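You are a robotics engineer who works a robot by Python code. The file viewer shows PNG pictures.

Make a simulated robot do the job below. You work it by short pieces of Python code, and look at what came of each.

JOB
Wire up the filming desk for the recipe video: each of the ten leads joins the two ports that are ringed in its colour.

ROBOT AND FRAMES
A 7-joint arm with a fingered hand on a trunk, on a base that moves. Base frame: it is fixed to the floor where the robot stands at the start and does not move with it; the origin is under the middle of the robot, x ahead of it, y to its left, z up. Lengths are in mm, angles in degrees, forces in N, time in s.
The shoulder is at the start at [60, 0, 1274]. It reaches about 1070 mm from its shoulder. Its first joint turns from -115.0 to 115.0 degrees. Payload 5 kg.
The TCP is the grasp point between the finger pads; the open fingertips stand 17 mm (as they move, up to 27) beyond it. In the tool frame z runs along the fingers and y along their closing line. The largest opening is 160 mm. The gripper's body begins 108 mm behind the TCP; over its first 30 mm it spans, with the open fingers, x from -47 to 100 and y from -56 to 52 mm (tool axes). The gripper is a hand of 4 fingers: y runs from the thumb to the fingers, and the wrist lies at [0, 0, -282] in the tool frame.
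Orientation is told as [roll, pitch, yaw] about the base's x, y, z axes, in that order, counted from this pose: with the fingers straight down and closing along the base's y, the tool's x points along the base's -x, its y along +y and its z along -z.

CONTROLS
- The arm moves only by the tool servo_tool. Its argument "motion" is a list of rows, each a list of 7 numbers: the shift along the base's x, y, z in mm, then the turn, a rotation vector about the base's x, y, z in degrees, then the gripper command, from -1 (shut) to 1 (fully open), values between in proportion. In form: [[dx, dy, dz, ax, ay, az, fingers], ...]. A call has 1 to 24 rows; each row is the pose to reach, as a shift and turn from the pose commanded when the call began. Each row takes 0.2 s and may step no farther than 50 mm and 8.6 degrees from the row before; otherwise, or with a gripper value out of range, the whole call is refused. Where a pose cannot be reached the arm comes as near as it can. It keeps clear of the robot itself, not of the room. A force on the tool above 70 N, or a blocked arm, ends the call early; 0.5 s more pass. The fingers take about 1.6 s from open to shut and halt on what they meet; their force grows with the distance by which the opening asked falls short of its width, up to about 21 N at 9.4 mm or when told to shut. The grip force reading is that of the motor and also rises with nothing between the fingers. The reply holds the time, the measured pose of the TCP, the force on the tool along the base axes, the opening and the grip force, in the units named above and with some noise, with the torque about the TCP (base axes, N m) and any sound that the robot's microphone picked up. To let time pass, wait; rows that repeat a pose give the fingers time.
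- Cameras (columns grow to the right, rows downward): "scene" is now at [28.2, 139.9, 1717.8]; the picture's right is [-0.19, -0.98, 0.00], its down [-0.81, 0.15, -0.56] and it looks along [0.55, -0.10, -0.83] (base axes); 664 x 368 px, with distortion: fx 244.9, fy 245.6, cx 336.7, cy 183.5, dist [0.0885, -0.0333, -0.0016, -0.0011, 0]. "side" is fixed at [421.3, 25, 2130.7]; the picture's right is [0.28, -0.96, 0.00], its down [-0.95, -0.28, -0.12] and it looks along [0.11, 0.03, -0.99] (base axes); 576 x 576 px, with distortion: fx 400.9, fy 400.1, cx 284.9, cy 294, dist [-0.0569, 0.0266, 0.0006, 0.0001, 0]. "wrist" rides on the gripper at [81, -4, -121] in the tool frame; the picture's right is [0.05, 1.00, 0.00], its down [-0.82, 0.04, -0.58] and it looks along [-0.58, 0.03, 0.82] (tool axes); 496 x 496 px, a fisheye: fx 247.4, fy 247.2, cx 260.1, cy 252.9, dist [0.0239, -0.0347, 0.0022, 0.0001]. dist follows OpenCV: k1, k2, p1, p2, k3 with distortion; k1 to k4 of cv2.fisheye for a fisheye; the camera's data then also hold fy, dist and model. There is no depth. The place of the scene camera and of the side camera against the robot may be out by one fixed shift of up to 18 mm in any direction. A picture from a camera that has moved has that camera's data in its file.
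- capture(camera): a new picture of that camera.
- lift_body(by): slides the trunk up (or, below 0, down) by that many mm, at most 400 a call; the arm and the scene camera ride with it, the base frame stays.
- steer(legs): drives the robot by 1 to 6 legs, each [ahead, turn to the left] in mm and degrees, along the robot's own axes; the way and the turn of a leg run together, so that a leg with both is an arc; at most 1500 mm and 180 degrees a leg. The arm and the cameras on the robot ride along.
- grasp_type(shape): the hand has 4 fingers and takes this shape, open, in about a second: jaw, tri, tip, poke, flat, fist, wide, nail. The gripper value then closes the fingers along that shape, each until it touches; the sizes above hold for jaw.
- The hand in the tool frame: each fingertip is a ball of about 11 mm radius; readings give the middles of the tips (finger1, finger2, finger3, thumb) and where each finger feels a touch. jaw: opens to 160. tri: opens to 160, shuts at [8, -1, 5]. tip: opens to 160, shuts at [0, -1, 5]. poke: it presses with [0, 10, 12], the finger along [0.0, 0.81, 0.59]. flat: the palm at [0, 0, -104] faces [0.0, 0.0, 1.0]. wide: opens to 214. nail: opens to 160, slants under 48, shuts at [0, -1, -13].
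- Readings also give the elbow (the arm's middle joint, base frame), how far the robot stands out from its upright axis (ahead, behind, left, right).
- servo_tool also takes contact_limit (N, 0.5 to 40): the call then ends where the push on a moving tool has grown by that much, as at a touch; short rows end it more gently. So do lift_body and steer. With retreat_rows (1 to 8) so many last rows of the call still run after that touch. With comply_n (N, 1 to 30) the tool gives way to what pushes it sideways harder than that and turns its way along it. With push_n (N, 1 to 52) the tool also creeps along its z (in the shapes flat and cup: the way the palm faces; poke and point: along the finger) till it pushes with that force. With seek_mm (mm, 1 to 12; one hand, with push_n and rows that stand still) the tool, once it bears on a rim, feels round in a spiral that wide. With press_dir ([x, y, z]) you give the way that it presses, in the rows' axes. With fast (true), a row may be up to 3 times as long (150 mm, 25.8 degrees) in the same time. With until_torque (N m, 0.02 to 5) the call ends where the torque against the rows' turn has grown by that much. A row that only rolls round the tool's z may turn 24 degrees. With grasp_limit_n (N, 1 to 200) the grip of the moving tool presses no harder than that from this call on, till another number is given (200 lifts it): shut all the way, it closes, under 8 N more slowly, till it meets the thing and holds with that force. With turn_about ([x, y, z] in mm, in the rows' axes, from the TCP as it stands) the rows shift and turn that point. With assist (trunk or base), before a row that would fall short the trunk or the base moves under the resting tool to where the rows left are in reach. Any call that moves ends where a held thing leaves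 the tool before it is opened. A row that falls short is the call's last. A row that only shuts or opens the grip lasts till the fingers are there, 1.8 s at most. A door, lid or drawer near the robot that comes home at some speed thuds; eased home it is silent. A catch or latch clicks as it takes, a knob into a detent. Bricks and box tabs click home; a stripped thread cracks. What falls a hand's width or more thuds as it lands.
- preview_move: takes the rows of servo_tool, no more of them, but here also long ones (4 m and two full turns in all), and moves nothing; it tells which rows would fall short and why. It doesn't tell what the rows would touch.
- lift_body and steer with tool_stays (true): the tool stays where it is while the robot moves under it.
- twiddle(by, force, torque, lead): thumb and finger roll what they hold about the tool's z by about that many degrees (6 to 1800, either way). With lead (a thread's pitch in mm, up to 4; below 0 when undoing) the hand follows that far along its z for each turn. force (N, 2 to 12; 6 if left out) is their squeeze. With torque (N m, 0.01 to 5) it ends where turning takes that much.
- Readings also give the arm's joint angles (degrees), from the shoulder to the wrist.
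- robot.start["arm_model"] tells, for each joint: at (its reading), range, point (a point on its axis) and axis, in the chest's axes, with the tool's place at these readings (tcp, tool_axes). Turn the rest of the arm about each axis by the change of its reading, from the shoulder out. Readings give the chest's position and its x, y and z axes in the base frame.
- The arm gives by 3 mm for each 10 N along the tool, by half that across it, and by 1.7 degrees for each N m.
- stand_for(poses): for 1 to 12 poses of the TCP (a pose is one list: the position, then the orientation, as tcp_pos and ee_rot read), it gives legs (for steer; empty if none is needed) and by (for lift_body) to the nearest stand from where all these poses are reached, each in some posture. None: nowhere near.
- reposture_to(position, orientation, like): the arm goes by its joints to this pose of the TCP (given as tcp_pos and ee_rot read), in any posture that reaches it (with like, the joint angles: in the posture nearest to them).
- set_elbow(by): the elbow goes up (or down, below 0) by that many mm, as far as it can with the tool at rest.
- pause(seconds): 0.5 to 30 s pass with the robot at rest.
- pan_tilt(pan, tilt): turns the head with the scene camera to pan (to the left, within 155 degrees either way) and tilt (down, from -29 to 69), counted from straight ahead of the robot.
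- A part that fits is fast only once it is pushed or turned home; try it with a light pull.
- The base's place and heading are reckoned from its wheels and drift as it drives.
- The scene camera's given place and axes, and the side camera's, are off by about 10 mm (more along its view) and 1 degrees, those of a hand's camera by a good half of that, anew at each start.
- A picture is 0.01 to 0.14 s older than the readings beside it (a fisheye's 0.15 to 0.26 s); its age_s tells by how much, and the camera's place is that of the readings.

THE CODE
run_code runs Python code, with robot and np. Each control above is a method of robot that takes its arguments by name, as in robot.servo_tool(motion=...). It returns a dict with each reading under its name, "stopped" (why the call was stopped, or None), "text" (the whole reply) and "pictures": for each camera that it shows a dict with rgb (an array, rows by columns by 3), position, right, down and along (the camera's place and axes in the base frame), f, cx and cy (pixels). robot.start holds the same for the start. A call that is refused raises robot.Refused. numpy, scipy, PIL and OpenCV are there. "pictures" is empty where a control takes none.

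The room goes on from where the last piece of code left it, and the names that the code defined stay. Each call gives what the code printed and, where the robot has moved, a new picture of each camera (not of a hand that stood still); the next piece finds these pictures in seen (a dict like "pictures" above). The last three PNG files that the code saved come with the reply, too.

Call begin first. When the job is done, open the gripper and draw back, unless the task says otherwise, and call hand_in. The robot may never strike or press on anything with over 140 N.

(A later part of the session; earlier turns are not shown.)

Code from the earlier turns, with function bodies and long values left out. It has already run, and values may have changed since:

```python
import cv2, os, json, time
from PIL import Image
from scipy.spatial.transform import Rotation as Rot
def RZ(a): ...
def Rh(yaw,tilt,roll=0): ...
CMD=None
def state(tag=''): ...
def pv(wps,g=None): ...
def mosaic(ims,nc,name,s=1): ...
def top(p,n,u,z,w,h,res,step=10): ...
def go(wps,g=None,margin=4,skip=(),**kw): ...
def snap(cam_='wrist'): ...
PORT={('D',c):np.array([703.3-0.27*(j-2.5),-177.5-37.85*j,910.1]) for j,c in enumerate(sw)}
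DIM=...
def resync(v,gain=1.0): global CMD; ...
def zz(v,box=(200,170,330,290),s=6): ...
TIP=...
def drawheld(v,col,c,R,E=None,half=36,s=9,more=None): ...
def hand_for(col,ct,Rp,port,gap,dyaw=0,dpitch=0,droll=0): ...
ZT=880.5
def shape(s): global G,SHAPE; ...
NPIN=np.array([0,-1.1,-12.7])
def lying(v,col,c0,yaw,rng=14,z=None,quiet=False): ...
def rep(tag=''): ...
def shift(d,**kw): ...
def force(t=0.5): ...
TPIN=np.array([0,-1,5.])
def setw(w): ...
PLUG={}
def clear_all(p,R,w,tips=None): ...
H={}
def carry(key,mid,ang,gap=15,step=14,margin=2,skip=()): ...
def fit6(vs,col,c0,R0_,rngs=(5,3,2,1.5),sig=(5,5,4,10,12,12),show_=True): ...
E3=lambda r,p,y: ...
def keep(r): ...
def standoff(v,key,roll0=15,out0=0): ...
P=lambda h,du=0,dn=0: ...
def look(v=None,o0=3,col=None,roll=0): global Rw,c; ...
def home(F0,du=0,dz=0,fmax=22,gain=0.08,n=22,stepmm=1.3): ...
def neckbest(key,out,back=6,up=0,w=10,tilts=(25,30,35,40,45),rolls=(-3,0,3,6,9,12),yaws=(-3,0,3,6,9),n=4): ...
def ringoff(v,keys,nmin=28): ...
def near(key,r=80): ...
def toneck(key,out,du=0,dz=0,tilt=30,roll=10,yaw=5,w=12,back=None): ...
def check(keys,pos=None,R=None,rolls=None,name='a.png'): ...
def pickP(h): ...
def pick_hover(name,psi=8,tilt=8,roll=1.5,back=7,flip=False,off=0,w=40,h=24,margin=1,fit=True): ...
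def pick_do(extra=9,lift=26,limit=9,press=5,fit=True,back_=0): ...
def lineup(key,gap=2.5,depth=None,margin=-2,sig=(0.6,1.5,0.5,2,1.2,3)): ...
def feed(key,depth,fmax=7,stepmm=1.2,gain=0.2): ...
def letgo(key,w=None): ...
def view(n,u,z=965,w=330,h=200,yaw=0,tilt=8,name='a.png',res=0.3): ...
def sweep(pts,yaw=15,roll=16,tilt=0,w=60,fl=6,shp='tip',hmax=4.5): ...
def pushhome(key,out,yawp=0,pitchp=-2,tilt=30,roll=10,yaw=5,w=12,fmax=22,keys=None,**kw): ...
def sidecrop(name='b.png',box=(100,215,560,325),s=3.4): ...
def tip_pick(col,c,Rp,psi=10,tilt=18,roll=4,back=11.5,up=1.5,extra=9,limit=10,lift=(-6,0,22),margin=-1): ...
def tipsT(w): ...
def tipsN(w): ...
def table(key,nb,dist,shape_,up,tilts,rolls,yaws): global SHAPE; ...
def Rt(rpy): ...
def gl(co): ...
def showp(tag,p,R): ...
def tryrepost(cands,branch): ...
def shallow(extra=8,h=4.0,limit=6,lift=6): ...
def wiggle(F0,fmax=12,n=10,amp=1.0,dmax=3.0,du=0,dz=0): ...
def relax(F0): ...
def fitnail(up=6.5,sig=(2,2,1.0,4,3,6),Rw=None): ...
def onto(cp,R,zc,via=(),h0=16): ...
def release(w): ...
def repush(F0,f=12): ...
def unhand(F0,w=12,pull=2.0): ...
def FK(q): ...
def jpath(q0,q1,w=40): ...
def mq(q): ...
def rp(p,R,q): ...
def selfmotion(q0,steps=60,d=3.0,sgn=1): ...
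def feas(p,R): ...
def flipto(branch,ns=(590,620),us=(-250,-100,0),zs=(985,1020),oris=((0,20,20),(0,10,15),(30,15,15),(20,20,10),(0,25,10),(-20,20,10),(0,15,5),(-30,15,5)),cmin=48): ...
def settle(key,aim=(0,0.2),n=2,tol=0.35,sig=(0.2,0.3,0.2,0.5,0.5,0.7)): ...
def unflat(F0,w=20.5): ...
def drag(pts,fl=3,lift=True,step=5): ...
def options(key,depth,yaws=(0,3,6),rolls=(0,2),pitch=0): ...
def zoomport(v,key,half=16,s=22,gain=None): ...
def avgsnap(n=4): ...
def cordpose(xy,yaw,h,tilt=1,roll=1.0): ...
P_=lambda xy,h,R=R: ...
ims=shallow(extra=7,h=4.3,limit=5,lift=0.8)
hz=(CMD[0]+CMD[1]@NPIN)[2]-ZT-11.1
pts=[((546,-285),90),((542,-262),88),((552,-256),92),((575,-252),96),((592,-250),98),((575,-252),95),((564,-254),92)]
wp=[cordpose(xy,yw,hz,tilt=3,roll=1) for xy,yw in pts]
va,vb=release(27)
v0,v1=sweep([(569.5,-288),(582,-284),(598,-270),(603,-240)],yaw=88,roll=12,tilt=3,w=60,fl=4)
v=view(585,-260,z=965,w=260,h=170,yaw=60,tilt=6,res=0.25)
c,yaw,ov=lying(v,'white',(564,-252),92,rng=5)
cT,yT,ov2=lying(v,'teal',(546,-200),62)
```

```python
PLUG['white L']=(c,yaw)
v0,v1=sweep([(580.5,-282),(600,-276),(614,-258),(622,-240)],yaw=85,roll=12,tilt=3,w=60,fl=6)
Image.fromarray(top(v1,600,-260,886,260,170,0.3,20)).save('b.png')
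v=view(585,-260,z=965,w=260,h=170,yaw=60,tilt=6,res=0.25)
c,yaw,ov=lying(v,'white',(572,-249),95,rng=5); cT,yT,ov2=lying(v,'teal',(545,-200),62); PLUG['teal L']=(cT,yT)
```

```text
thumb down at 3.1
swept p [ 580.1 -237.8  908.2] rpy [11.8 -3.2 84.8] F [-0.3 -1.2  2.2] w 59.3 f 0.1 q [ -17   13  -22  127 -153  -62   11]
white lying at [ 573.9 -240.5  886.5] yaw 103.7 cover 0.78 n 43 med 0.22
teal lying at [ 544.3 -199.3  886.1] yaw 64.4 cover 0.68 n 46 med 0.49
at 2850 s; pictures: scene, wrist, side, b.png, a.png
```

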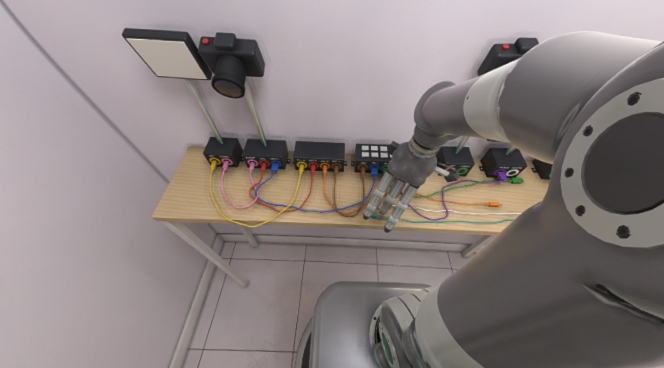

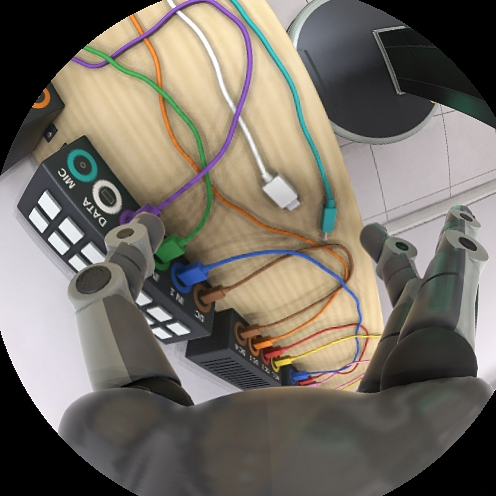

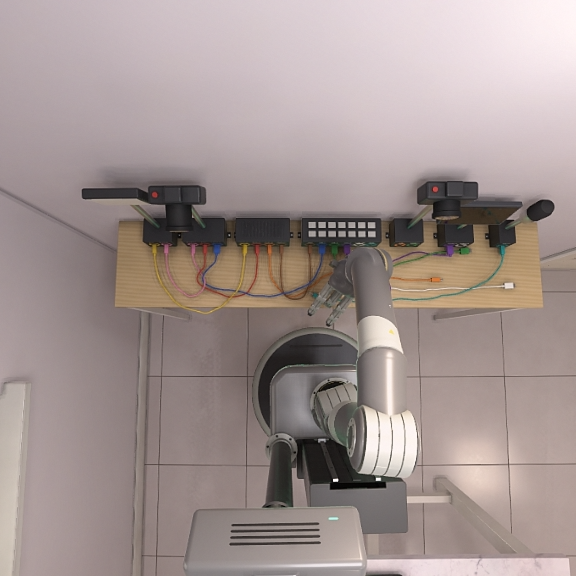

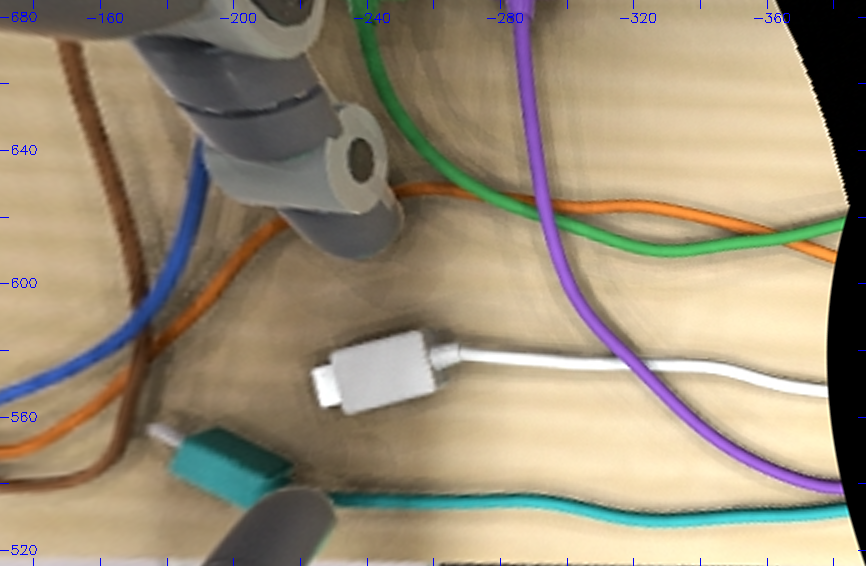

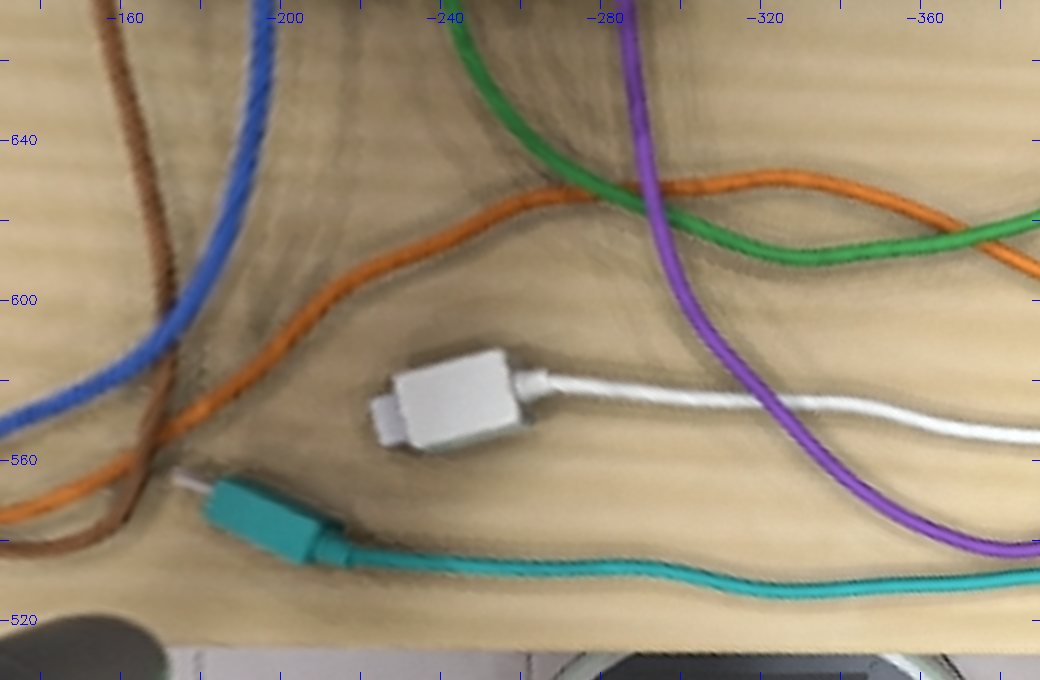

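```python
PLUG['white L']=(np.array([575.2,-247.0,886.5]),103.0)
setw(50); v,ov=pick_hover('white L',psi=0,tilt=3,roll=1.0,back=4,w=36,fit=False)
c,yaw=PLUG['white L']
c6,R6,ims=fit6([v],'white',c,E3(0,0,yaw),rngs=(2,1.5,1.5),sig=(1.5,1.5,0.3,1,1,4))
mosaic([drawheld(v,'white',c,RZ(yaw),dict(uv=np.zeros((0,2))),half=30,s=8),ims[0]],2,'a.png')
```

```text
hover p [ 574.1 -250.8  904.8] rpy [  0.8  -2.8 102.7] F [ 0.   0.5 -0.1] w 36.4 f 0.1 q [ -19    6  -23  136 -160  -47  -10]
{}
white at [ 575.4 -248.2  886.5] h 6.0 rpy [ -0.   -0.6 104.2] n 60 med 0.16
at 2860 s; pictures: scene, wrist, side, a.png
```

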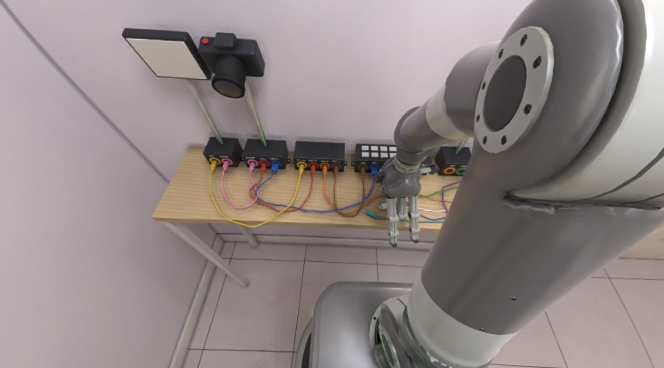

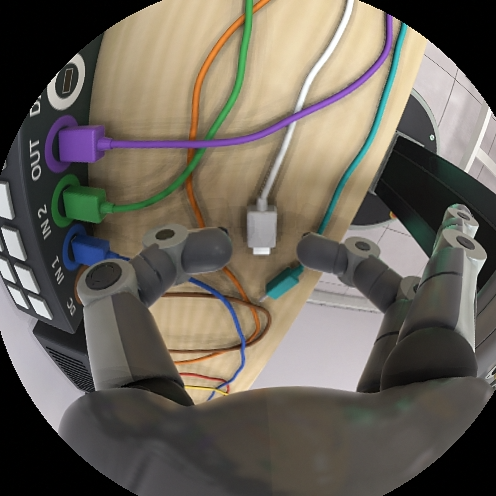

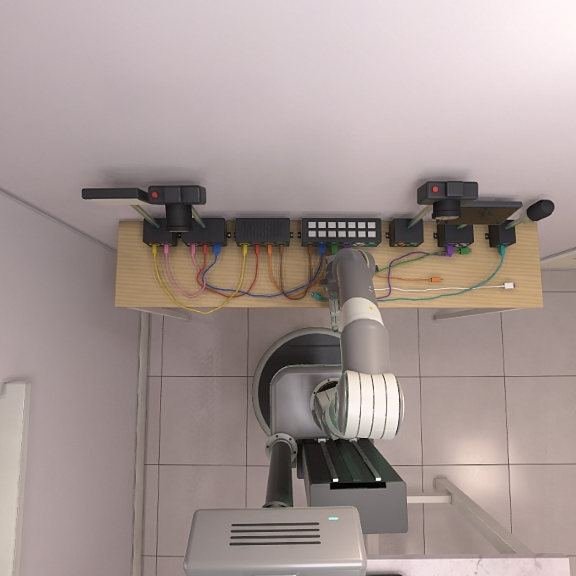

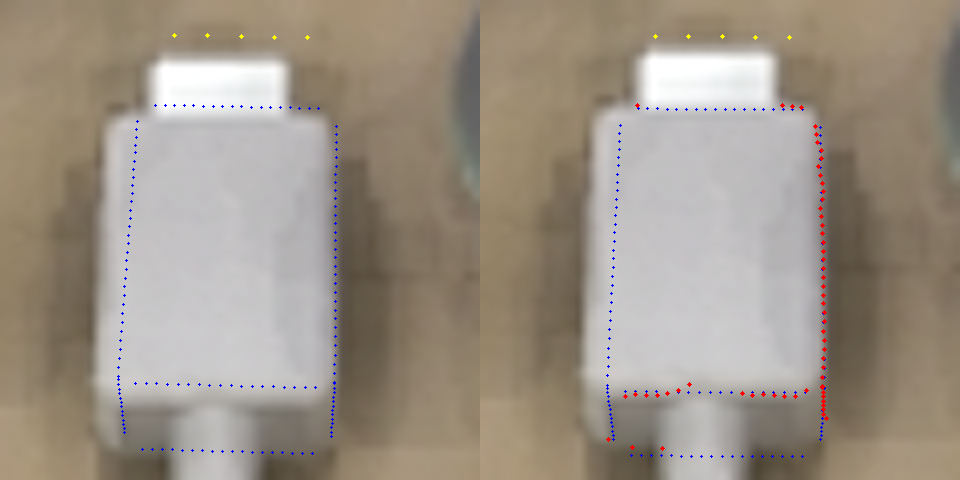

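```python
DIM['white']=[28,18.6,12]; TIP['white']=(9,12,4.5)
c6,R6,ims0=fit6([v],'white',c6+[-0.9,-0.2,0],E3(0,0,104.5),rngs=(2,1.5,1.5),sig=(1.5,1.5,0.3,1,1,4))
PLUG['white L']=(np.r_[c6[:2],886.5],float(Rot.from_matrix(R6).as_euler('xyz',degrees=True)[2]))
ims=pick_do(extra=7.5,lift=24,limit=8,press=5); rep()
mosaic([cv2.resize(ims0[0],(648,648))]+ims,3,'a.png',0.7)
```

```text
white at [ 574.4 -248.5  886.7] h 6.2 rpy [  0.   -0.8 104.7] n 107 med 0.35
   th at [1.3, -23.4, -1.2] rel [ 1.   3.3 12.6] world [ 598.3 -247.5  880. ]
down: pinch height 10.5 off [-3.5 -0.1  4.5]
lifted p [ 574.2 -252.1  900.3] rpy [  0.8  -3.  104.8] F [ 0.2  0.1 -0.5] w 15.4 f 8.3 q [ -18    6  -23  136 -160  -47  -13]
white held: d [ 1.4 -0.1  0.1 -0.4  0.5 -6.2] n 64 16 med 0.34 rpy [-0.2  0.4 98.5] pinch [-5.4 -0.1  5.5]
skew 6.4
 p [ 574.2 -252.1  900.3] rpy [  0.8  -3.  104.8] F [ 0.2  0.1 -0.5] w 15.4 f 8.3 q [ -18    6  -23  136 -160  -47  -13]
   tips [[29.4, 94.3, 4.1], [0.4, 17.8, -12.0], [-29.5, 94.1, 4.6], [0.5, -20.9, -14.7]]
   f2 at [0.7, 8.2, -12.7] rel [ 0.3 -9.6 -0.7] world [ 566.8 -255.4  913.1]
   th at [-1.6, -10.7, -13.7] rel [-2.1 10.2  1. ] world [ 584.5 -248.4  913.9]
at 2870 s; pictures: scene, wrist, side, a.png
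```

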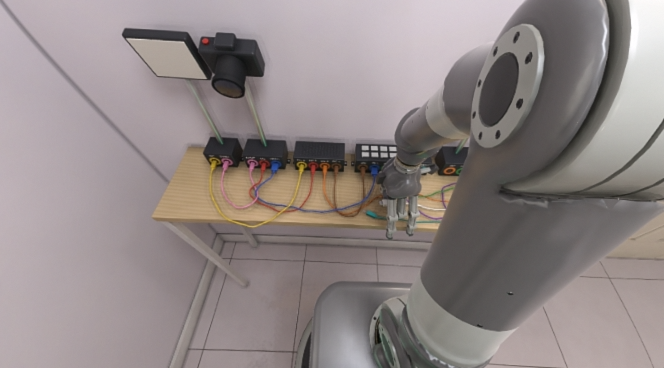

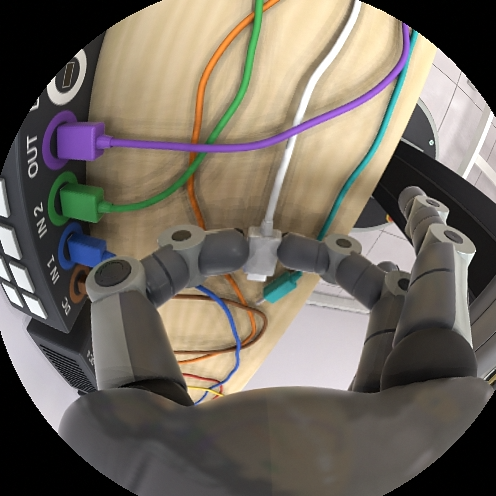

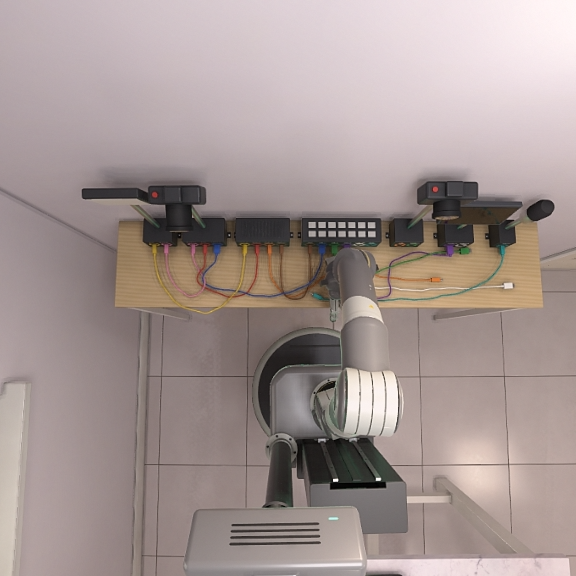

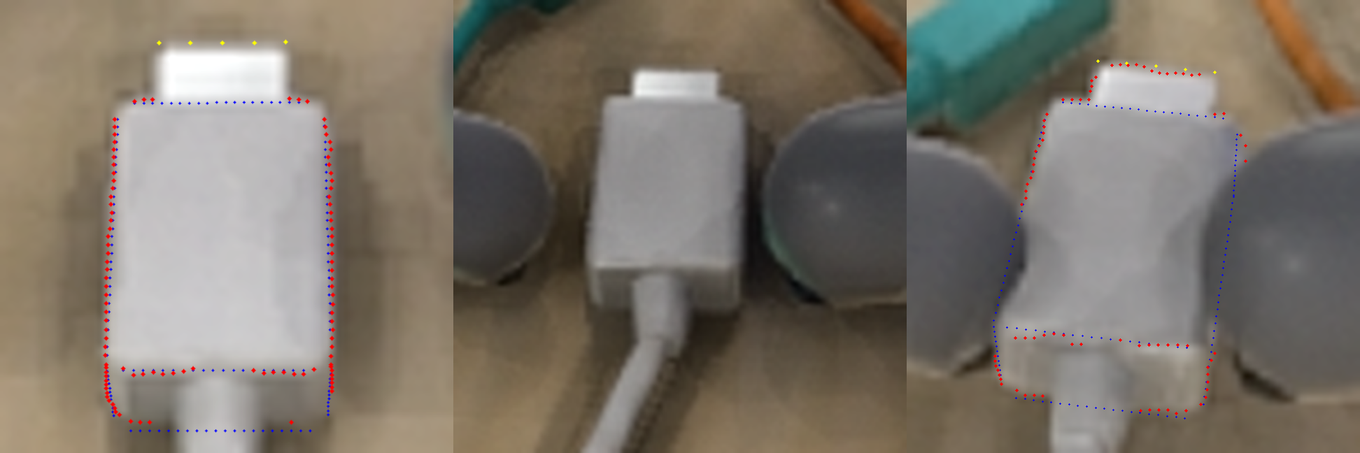

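```python
cT,yT,ov2=lying(H['v'],'teal',(544.5,-199.3),64.4,rng=5)
hd=95; R=RZ(hd)@H['Rp'].T
P_=lambda xy,h,R=R:(np.array([xy[0],xy[1],ZT+h])-R@H['ct'],R)
cp_=np.array([544.0,-200.5])
v1=onto(cp_,R,17.2,via=[P_((548,-225),37),P_((541,-192),37),P_(cp_,36)])
va,vb=release(28)
c,Rp,ims=fit6([vb],'white',[*cp_,897.8],E3(0,0,hd),rngs=(3,2,1.5),sig=(3,3,0.6,5,3,8)); WL=(c,Rp)
mosaic([cv2.resize(zz(x,(200,160,320,280),4),(480,480)) for x in (v1,va,vb)]+[cv2.resize(ims[0],(480,480))],4,'a.png',0.8)
```

```text
teal lying at [ 544.2 -200.   886.1] yaw 64.1 cover 0.61 n 26 med 0.06
plug rpy [ 0.  0. 95.] {('th', 'table'): 11.5, ('f2', 'table'): 11.7}
19.7:-0.1 18.4:0.3 17.4:1.3 [ 544.6 -199.   897.9]
white at [ 544.4 -198.2  897.9] h 17.4 rpy [-1.8 -3.2 94. ] n 118 med 0.24
at 2887 s; pictures: scene, wrist, side, a.png
```

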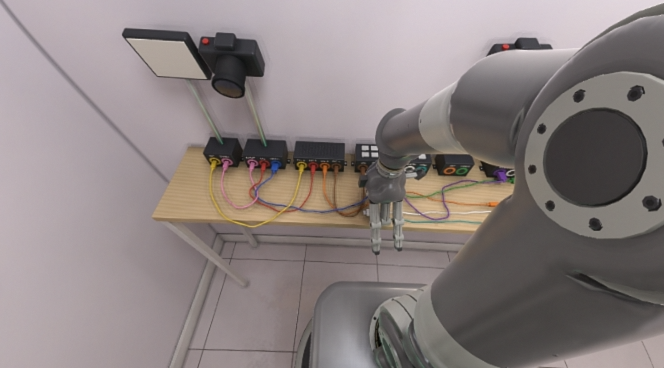

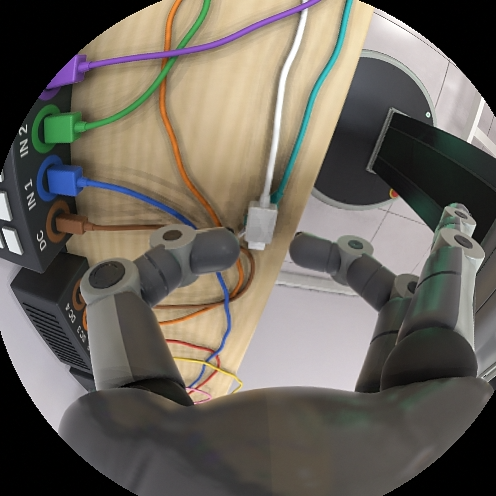

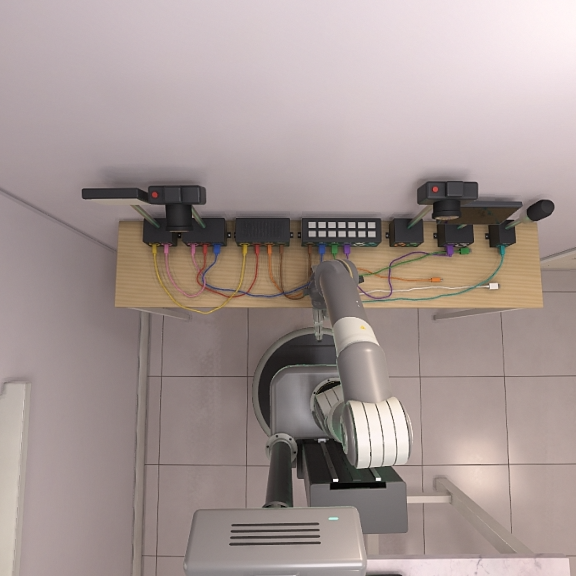

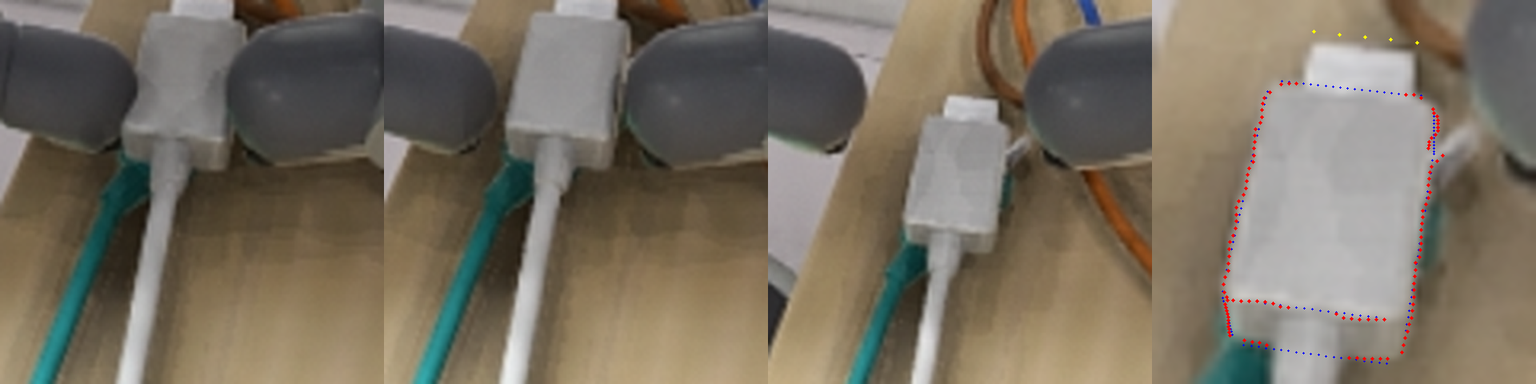

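```python
go([(CMD[0]*[1,1,0]+[0,0,965],CMD[1])],margin=2); shape('tip'); setw(40)
c,Rp=WL; c=np.r_[c[:2],ZT+17.2]; hd=94
R=Rh(hd+11,24,7); m=c+RZ(hd)@[-8.5,0,0]; p=m-R@TPIN; print(feas(p,R),clear_all(p,R,36))
go([(p+[0,0,50],Rh(103,15,5)),(p+[0,0,28],R)],margin=2,step=20,astep=6); force(); v=snap(); resync(v,.8); state()
c,Rp,ims=fit6([v],'white',c,E3(0,0,hd),rngs=(3,2,1.5,1.5),sig=(2,2,0.4,1,1,1.5)); WL=(c,Rp)
mosaic([cv2.resize(zz(v,(190,150,330,290),4),(560,560)),cv2.resize(ims[0],(560,560))],2,'a.png')
```

```text
{1: np.float64(14.933728821652608), -1: np.float64(14.911725491772529)} {('th', 'table'): 2.7, ('f2', 'table'): 9.5}
 p [ 545.6 -208.8  928.1] rpy [  6.8 -24.4 104.8] F [0.2 0.2 0.1] w 39.8 f 0.0 q [ -14   10  -26  131 -134  -72  -26]
white at [ 544.3 -199.1  897.7] h 17.2 rpy [-0.1 -0.7 94.3] n 104 med 0.19
at 2894 s; pictures: scene, wrist, side, a.png
```

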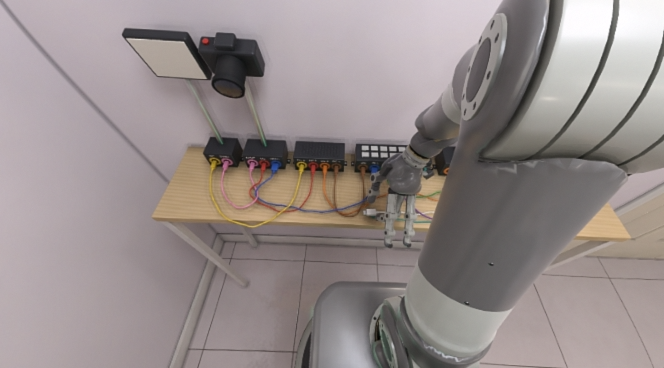

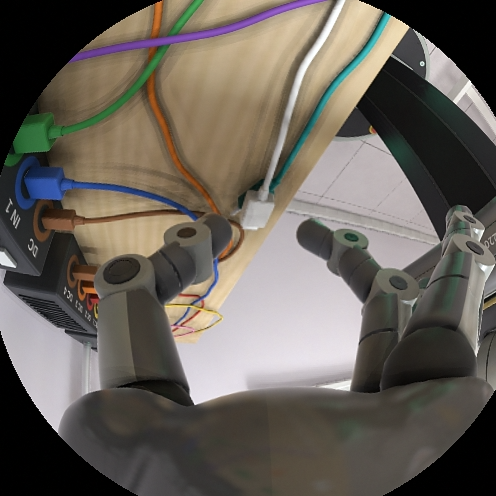

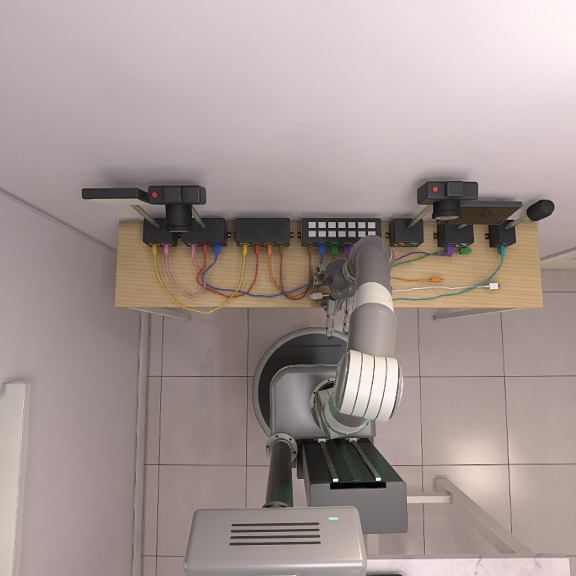

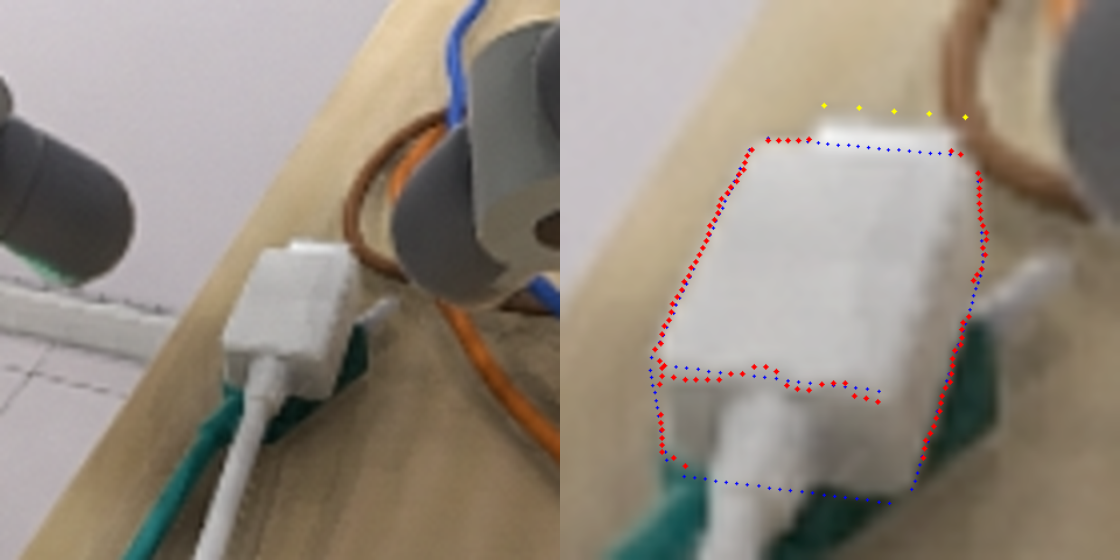

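```python
ims=tip_pick('white',c+[-0.6,0,0],E3(0,0,94.3),psi=11,tilt=24,roll=6.5,back=8.8,up=1.8,extra=9,limit=10,lift=(0,0,22)); rep()
mosaic(ims,len(ims),'a.png',0.75)
```

```text
pinch height 19.0 {('th', 'table'): 5.2, ('f2', 'table'): 10.7}
at [-10.4   0.2   1.8] None
shut p [ 544.3 -212.   904.5] rpy [  6.5 -23.9 105.4] F [ 0.2  0.4 -0.2] w 16.9 f 9.9 q [ -13   13  -26  132 -134  -67  -31]
   tips [[30.0, 98.2, 3.7], [-0.2, 16.9, 5.7], [-29.9, 107.1, -1.4], [-0.3, -20.0, 4.4]]
   f2 at [0.8, 9.5, 4.5] rel [ 1.  -7.4 -1.2] world [ 534.6 -214.   901.1]
   th at [-1.0, -10.2, 5.5] rel [-0.7  9.8  1.1] world [ 552.5 -206.   898.9]
lifted p [ 543.9 -209.3  926.6] rpy [  6.6 -23.9 105.4] F [-0.1 -0.2  0.1] w 16.9 f 10.3 q [ -14   10  -26  131 -135  -70  -27]
white held: d [ 0.7  0.1  0.5 -0.3 -1.3  6.5] n 45 0 med 0.11 rpy [ -0.4  -1.4 100.9] pinch [-9.5 -0.   1.3]
skew 7.1
 p [ 543.9 -209.3  926.6] rpy [  6.6 -23.9 105.4] F [-0.1 -0.2  0.1] w 16.9 f 10.3 q [ -14   10  -26  131 -135  -70  -27]
   tips [[30.0, 98.2, 3.7], [-0.2, 16.9, 5.7], [-29.9, 107.1, -1.4], [-0.3, -20.0, 4.4]]
   f2 at [0.8, 8.7, 4.5] rel [ 1.  -8.2 -1.2] world [ 534.9 -211.1  923.1]
   th at [-1.0, -9.8, 4.3] rel [-0.7 10.2 -0.1] world [ 552.  -203.9  922.1]
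at 2904 s; pictures: scene, wrist, side, a.png
```

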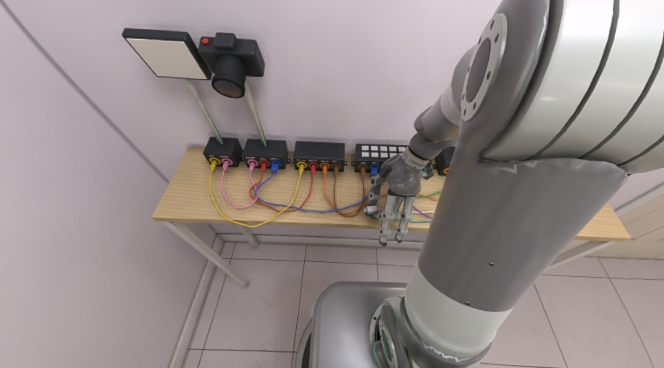

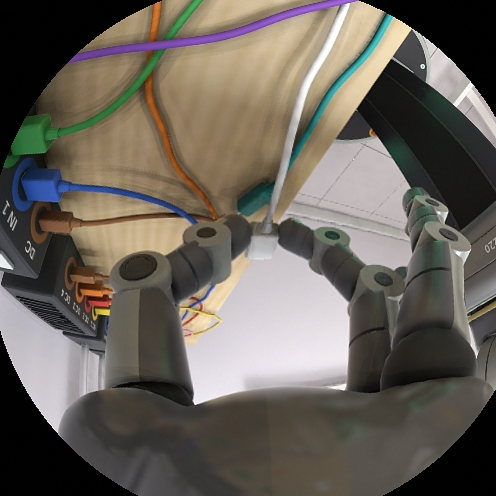

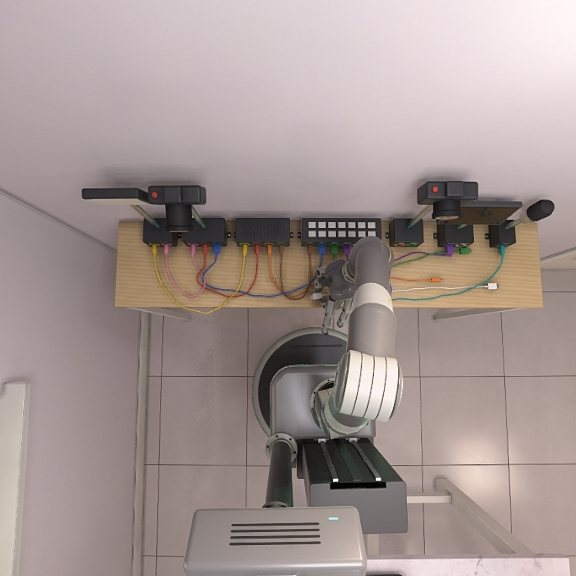

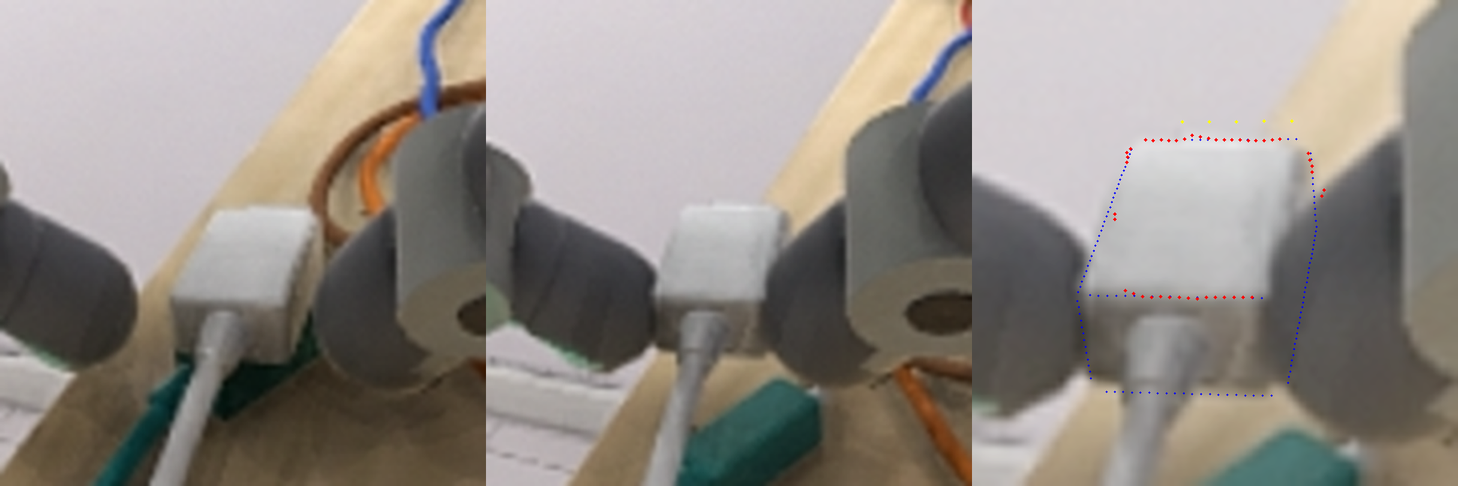

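```python
key=('D','white')
for depth in (4,7):
    print('depth',depth); options(key,depth,yaws=(3,6),rolls=(1,),pitch=-1.5)
ang=dict(dyaw=5,dpitch=-1.5,droll=1)
p,R=hand_for('white',H['ct'],H['Rp'],PORT[key],9,**ang)
mid=[(np.array(a,float),b) for a,b in (((552,-232,945),Rh(90,16,7)),((585,-280,953),Rh(55,14,7)),((625,-322,953),Rh(22,18,8)))]+[(p+[-10,0,26],R)]
print(pv(mid+[(p+[-10,0,8],R),(p,R)]), feas(p,R))
go(mid,step=12,astep=4.5,margin=1); v=snap(); resync(v,.7); rep()
```

```text
depth 4
roll 1 yaw 3 [  8. -24.   7.] {('f2', 'pDpurple'): -0.5, ('f2', 'rDpurple'): 1.7}
roll 1 yaw 6 [  8. -24.  10.] {('f2', 'pDpurple'): 1.6, ('f2', 'rDpurple'): 3.5}
depth 7
roll 1 yaw 3 [  8. -24.   7.] {('f2', 'pDpurple'): -2.1, ('f2', 'rDpurple'): 1.6, ('f3', 'D'): 9.9, ('th', 'D'): 10.6}
roll 1 yaw 6 [  8. -24.  10.] {('f2', 'pDpurple'): 0.1, ('f2', 'rDpurple'): 3.2, ('th', 'D'): 9.5}
(17, 'every row is in reach') {1: np.float64(4.470823602574654), -1: np.float64(10.456212114694836)}
 p [ 650.2 -331.7  941.4] rpy [  8.1 -24.3   8.5] F [-0.1 -0.4  0.6] w 15.3 f 9.6 q [  -8    4  -35  137 -125  -38   27]
   tips [[28.9, 95.2, 3.8], [0.5, 17.6, 6.3], [-29.9, 107.1, -1.4], [-0.5, -19.2, 4.4]]
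   f2 at [1.3, 9.7, 4.5] rel [ 0.8 -7.9 -1.8] world [ 648.7 -321.6  938.1]
   th at [-0.3, -8.8, 4.3] rel [ 0.2 10.4 -0.1] world [ 653.9 -339.4  936.5]
at 2910 s; pictures: scene, wrist, side
```

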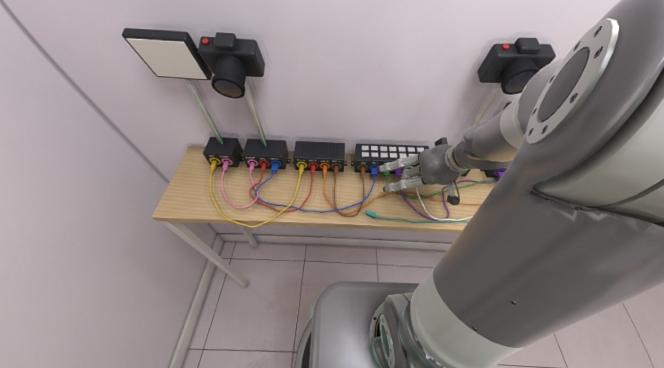

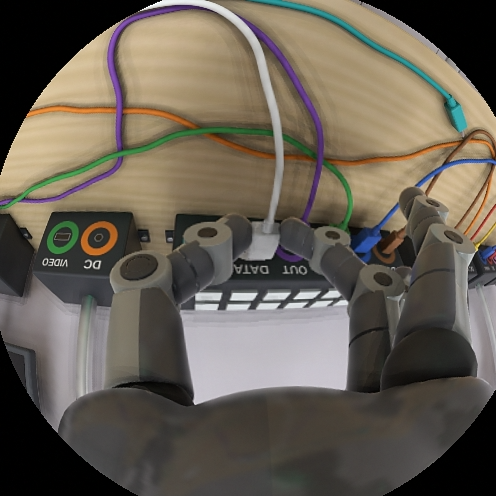

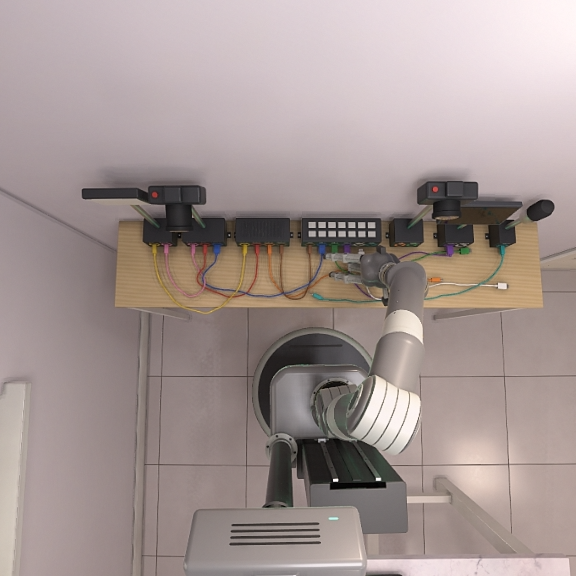

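```python
im=carry(key,[],ang,gap=9,step=8,margin=0); rep(); va=avgsnap()
mosaic([im,cv2.resize(zz(va,(215,205,305,295),7),(648,648))],2,'a.png',0.9)
```

```text
pre p [ 660.1 -332.2  914.9] rpy [  8.3 -23.9   8.2] F [-0.2 -1.  -1.1] w 15.3 f 9.4 q [  -7    9  -33  136 -117  -36   19]
white held: d [-0.1  1.7 -0.2  0.  -0.6 -2.3] n 69 0 med 0.25 rpy [ 1.1 -1.8  2. ] pinch [-9.5 -1.   1.2]
ring [ 703.2 -329.2  910.2] Xr [ 703.  -329.2  910.3] n 31
tip-port [-9.   0.1 -0.1]
 p [ 660.1 -332.2  915.3] rpy [  8.1 -24.    8.2] F [ 0.1 -0.2 -0.3] w 15.3 f 9.8 q [  -7    9  -33  136 -117  -36   19]
   tips [[28.9, 95.2, 3.8], [0.5, 17.6, 6.3], [-29.9, 107.1, -1.4], [-0.5, -19.2, 4.4]]
   f2 at [1.7, 10.4, 5.2] rel [ 1.2 -7.2 -1.1] world [ 658.5 -321.3  911.2]
   th at [-0.9, -8.2, 5.0] rel [-0.4 11.   0.6] world [ 664.5 -339.1  910.1]
at 2914 s; pictures: scene, wrist, side, a.png
```

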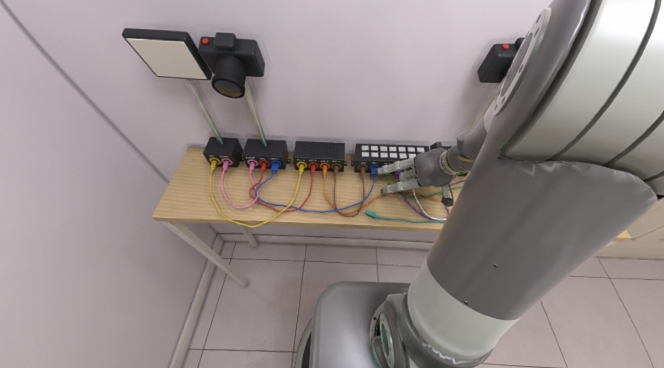

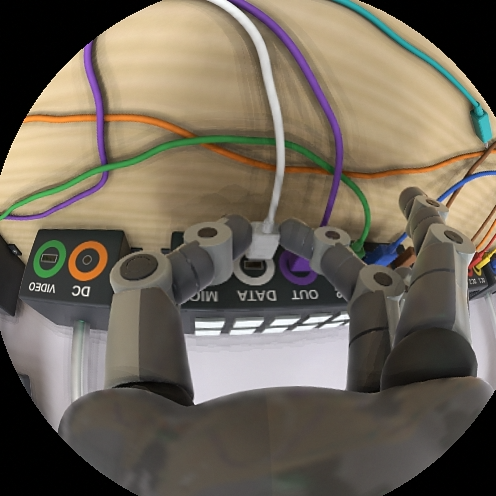

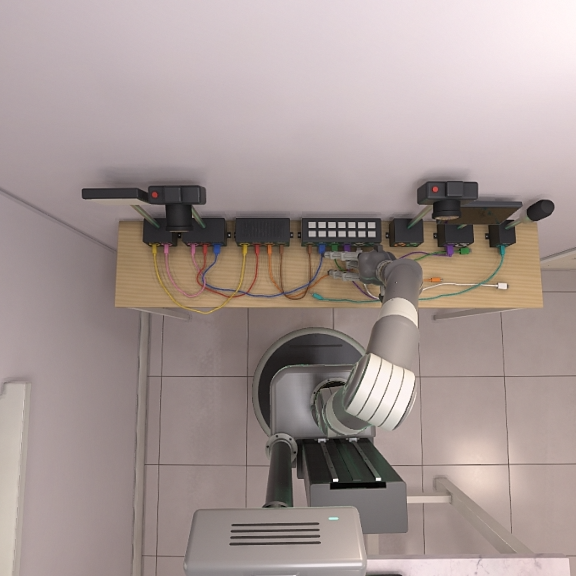

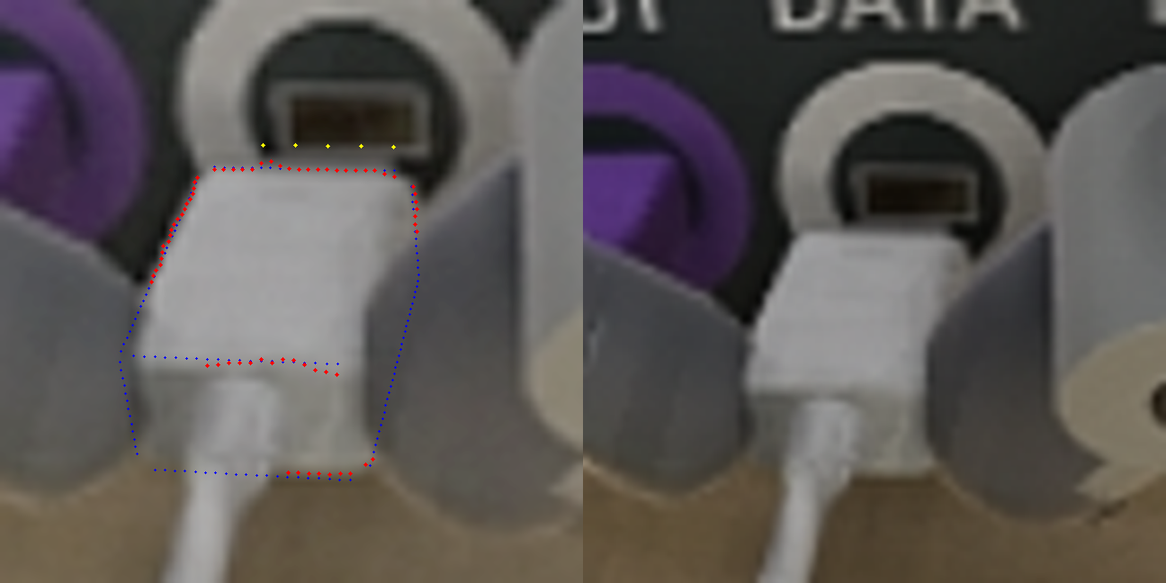

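```python
H['ang']=dict(dyaw=3.5,dpitch=-1.5,droll=1)
ims=lineup(key,gap=2.2,sig=(0.3,0.4,0.3,0.7,0.5,0.7),margin=-4); state()
im0=settle(key,aim=(0.2,0.3),n=1,tol=0.6); vb=avgsnap()
mosaic([im0],1,'b.png',0.8)
Image.fromarray(zoomport(vb,key,half=18,s=20,gain=1.6)).save('a.png')
```

```text
white held: d [-0.   0.  -0.  -0.   0.  -0.1] n 69 0 med 0.22 rpy [ 1.1 -1.8  1.9] pinch [-9.5 -1.   1.2]
ring [ 703.2 -329.2  910.2] Xr [ 703.2 -329.2  910.2] n 37
tip-port [-9.  0.  0.]
at depth 9 [  8. -24.   9.] {('f2', 'pDpurple'): -1.1, ('f2', 'rDpurple'): 2.9, ('th', 'D'): 7.3}
white held: d [-0.1 -0.1 -0.1  0.  -0.1 -0.3] n 68 7 med 0.36 rpy [ 1.1 -1.9  2.6] pinch [-9.7 -1.2  1.2]
ring not seen
tip-port [-1.9 -1.  -0.5]
white held: d [-0.   0.  -0.   0.  -0.1 -0.1] n 68 8 med 0.57 rpy [ 1.1 -1.9  2.6] pinch [-9.7 -1.3  1.2]
ring not seen
tip-port [-2.1 -0.  -0.1]
 p [ 666.7 -333.2  915.2] rpy [  8.2 -24.    9.2] F [ 0.2 -0.1 -0.1] w 15.8 f 9.9 q [  -6   10  -33  135 -117  -37   19]
ring not seen
tip-port [-2.1 -0.1 -0.1] [ 703.2 -329.2  910.2]
at 2919 s; pictures: scene, wrist, side, b.png, a.png
```

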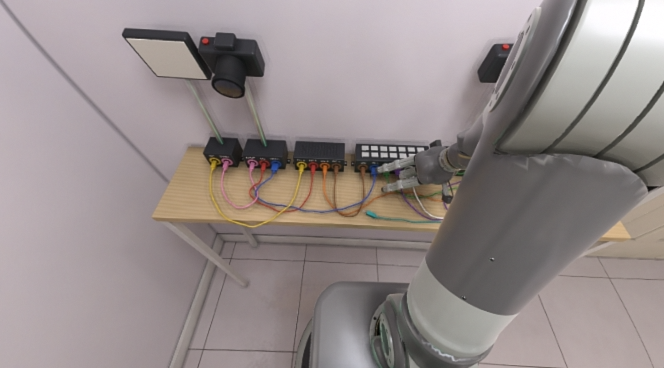

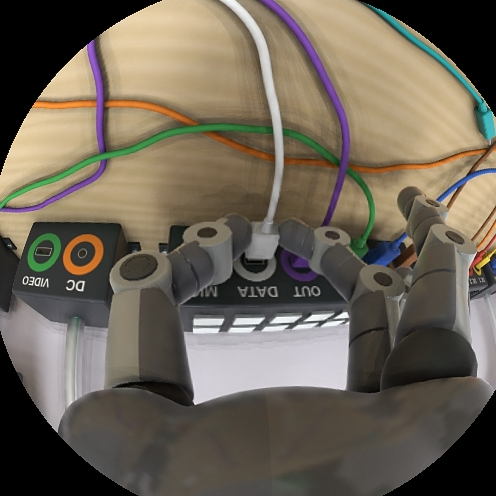

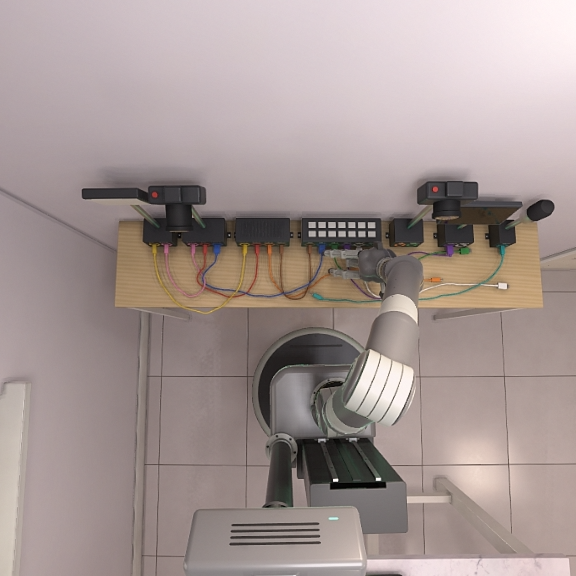

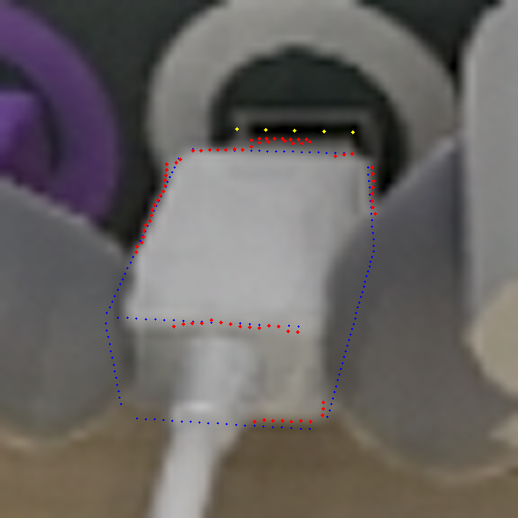

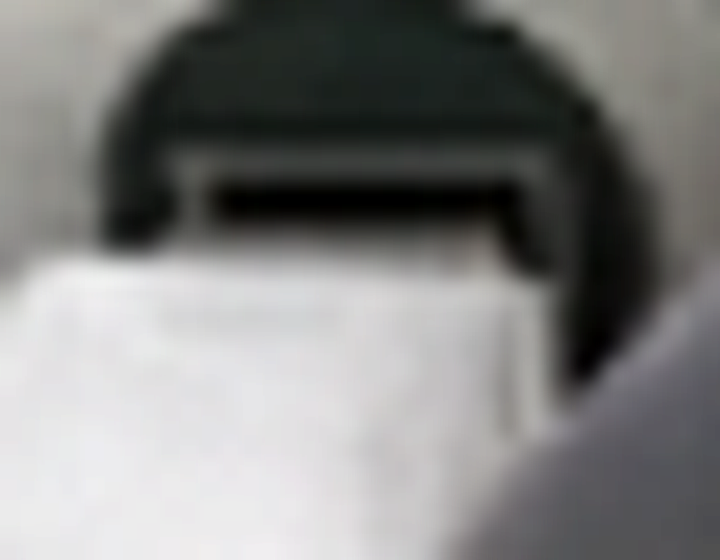

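```python
shift([0,-0.3,0.1])
im=feed(key,5.5,fmax=6.5); rep(); va=avgsnap()
Image.fromarray(zoomport(va,key,half=18,s=20,gain=1.6)).save('a.png'); mosaic([im],1,'b.png',0.8)
```

```text
-1.1:(-0.5,0.2,0.4) -0.1:(-0.9,0.3,0.4) 0.7:(-1.7,-0.3,0.0) 1.6:(-2.3,-0.0,0.1) 2.2:(-3.8,-0.5,0.1) 2.6:(-5.4,-0.0,0.5) 2.8:(-7.6,-1.1,0.2)
white held: d [ 0.3  0.1 -0.3 -1.1  1.4  1.6] n 54 0 med 0.08 rpy [ 0.1 -0.4  4. ] pinch [-9.7 -1.9  1.9]
ring not seen
tip-port [ 5.2  0.6 -1.2]
 p [ 674.  -334.   915.4] rpy [  8.1 -24.    9.2] F [-7.3 -1.2  0.4] w 15.9 f 9.9 q [  -9   11  -36  134 -116  -38   19]
   tips [[30.0, 95.0, 3.7], [-0.1, 16.6, 5.5], [-29.9, 107.1, -1.4], [0.1, -19.6, 4.3]]
   f2 at [-0.4, 10.7, 5.1] rel [-0.3 -5.9 -0.4] world [ 674.  -322.5  912.3]
   th at [-1.0, -10.0, 4.7] rel [-1.1  9.6  0.4] world [ 678.8 -342.5  910.3]
at 2930 s; pictures: scene, wrist, side, a.png, b.png
```

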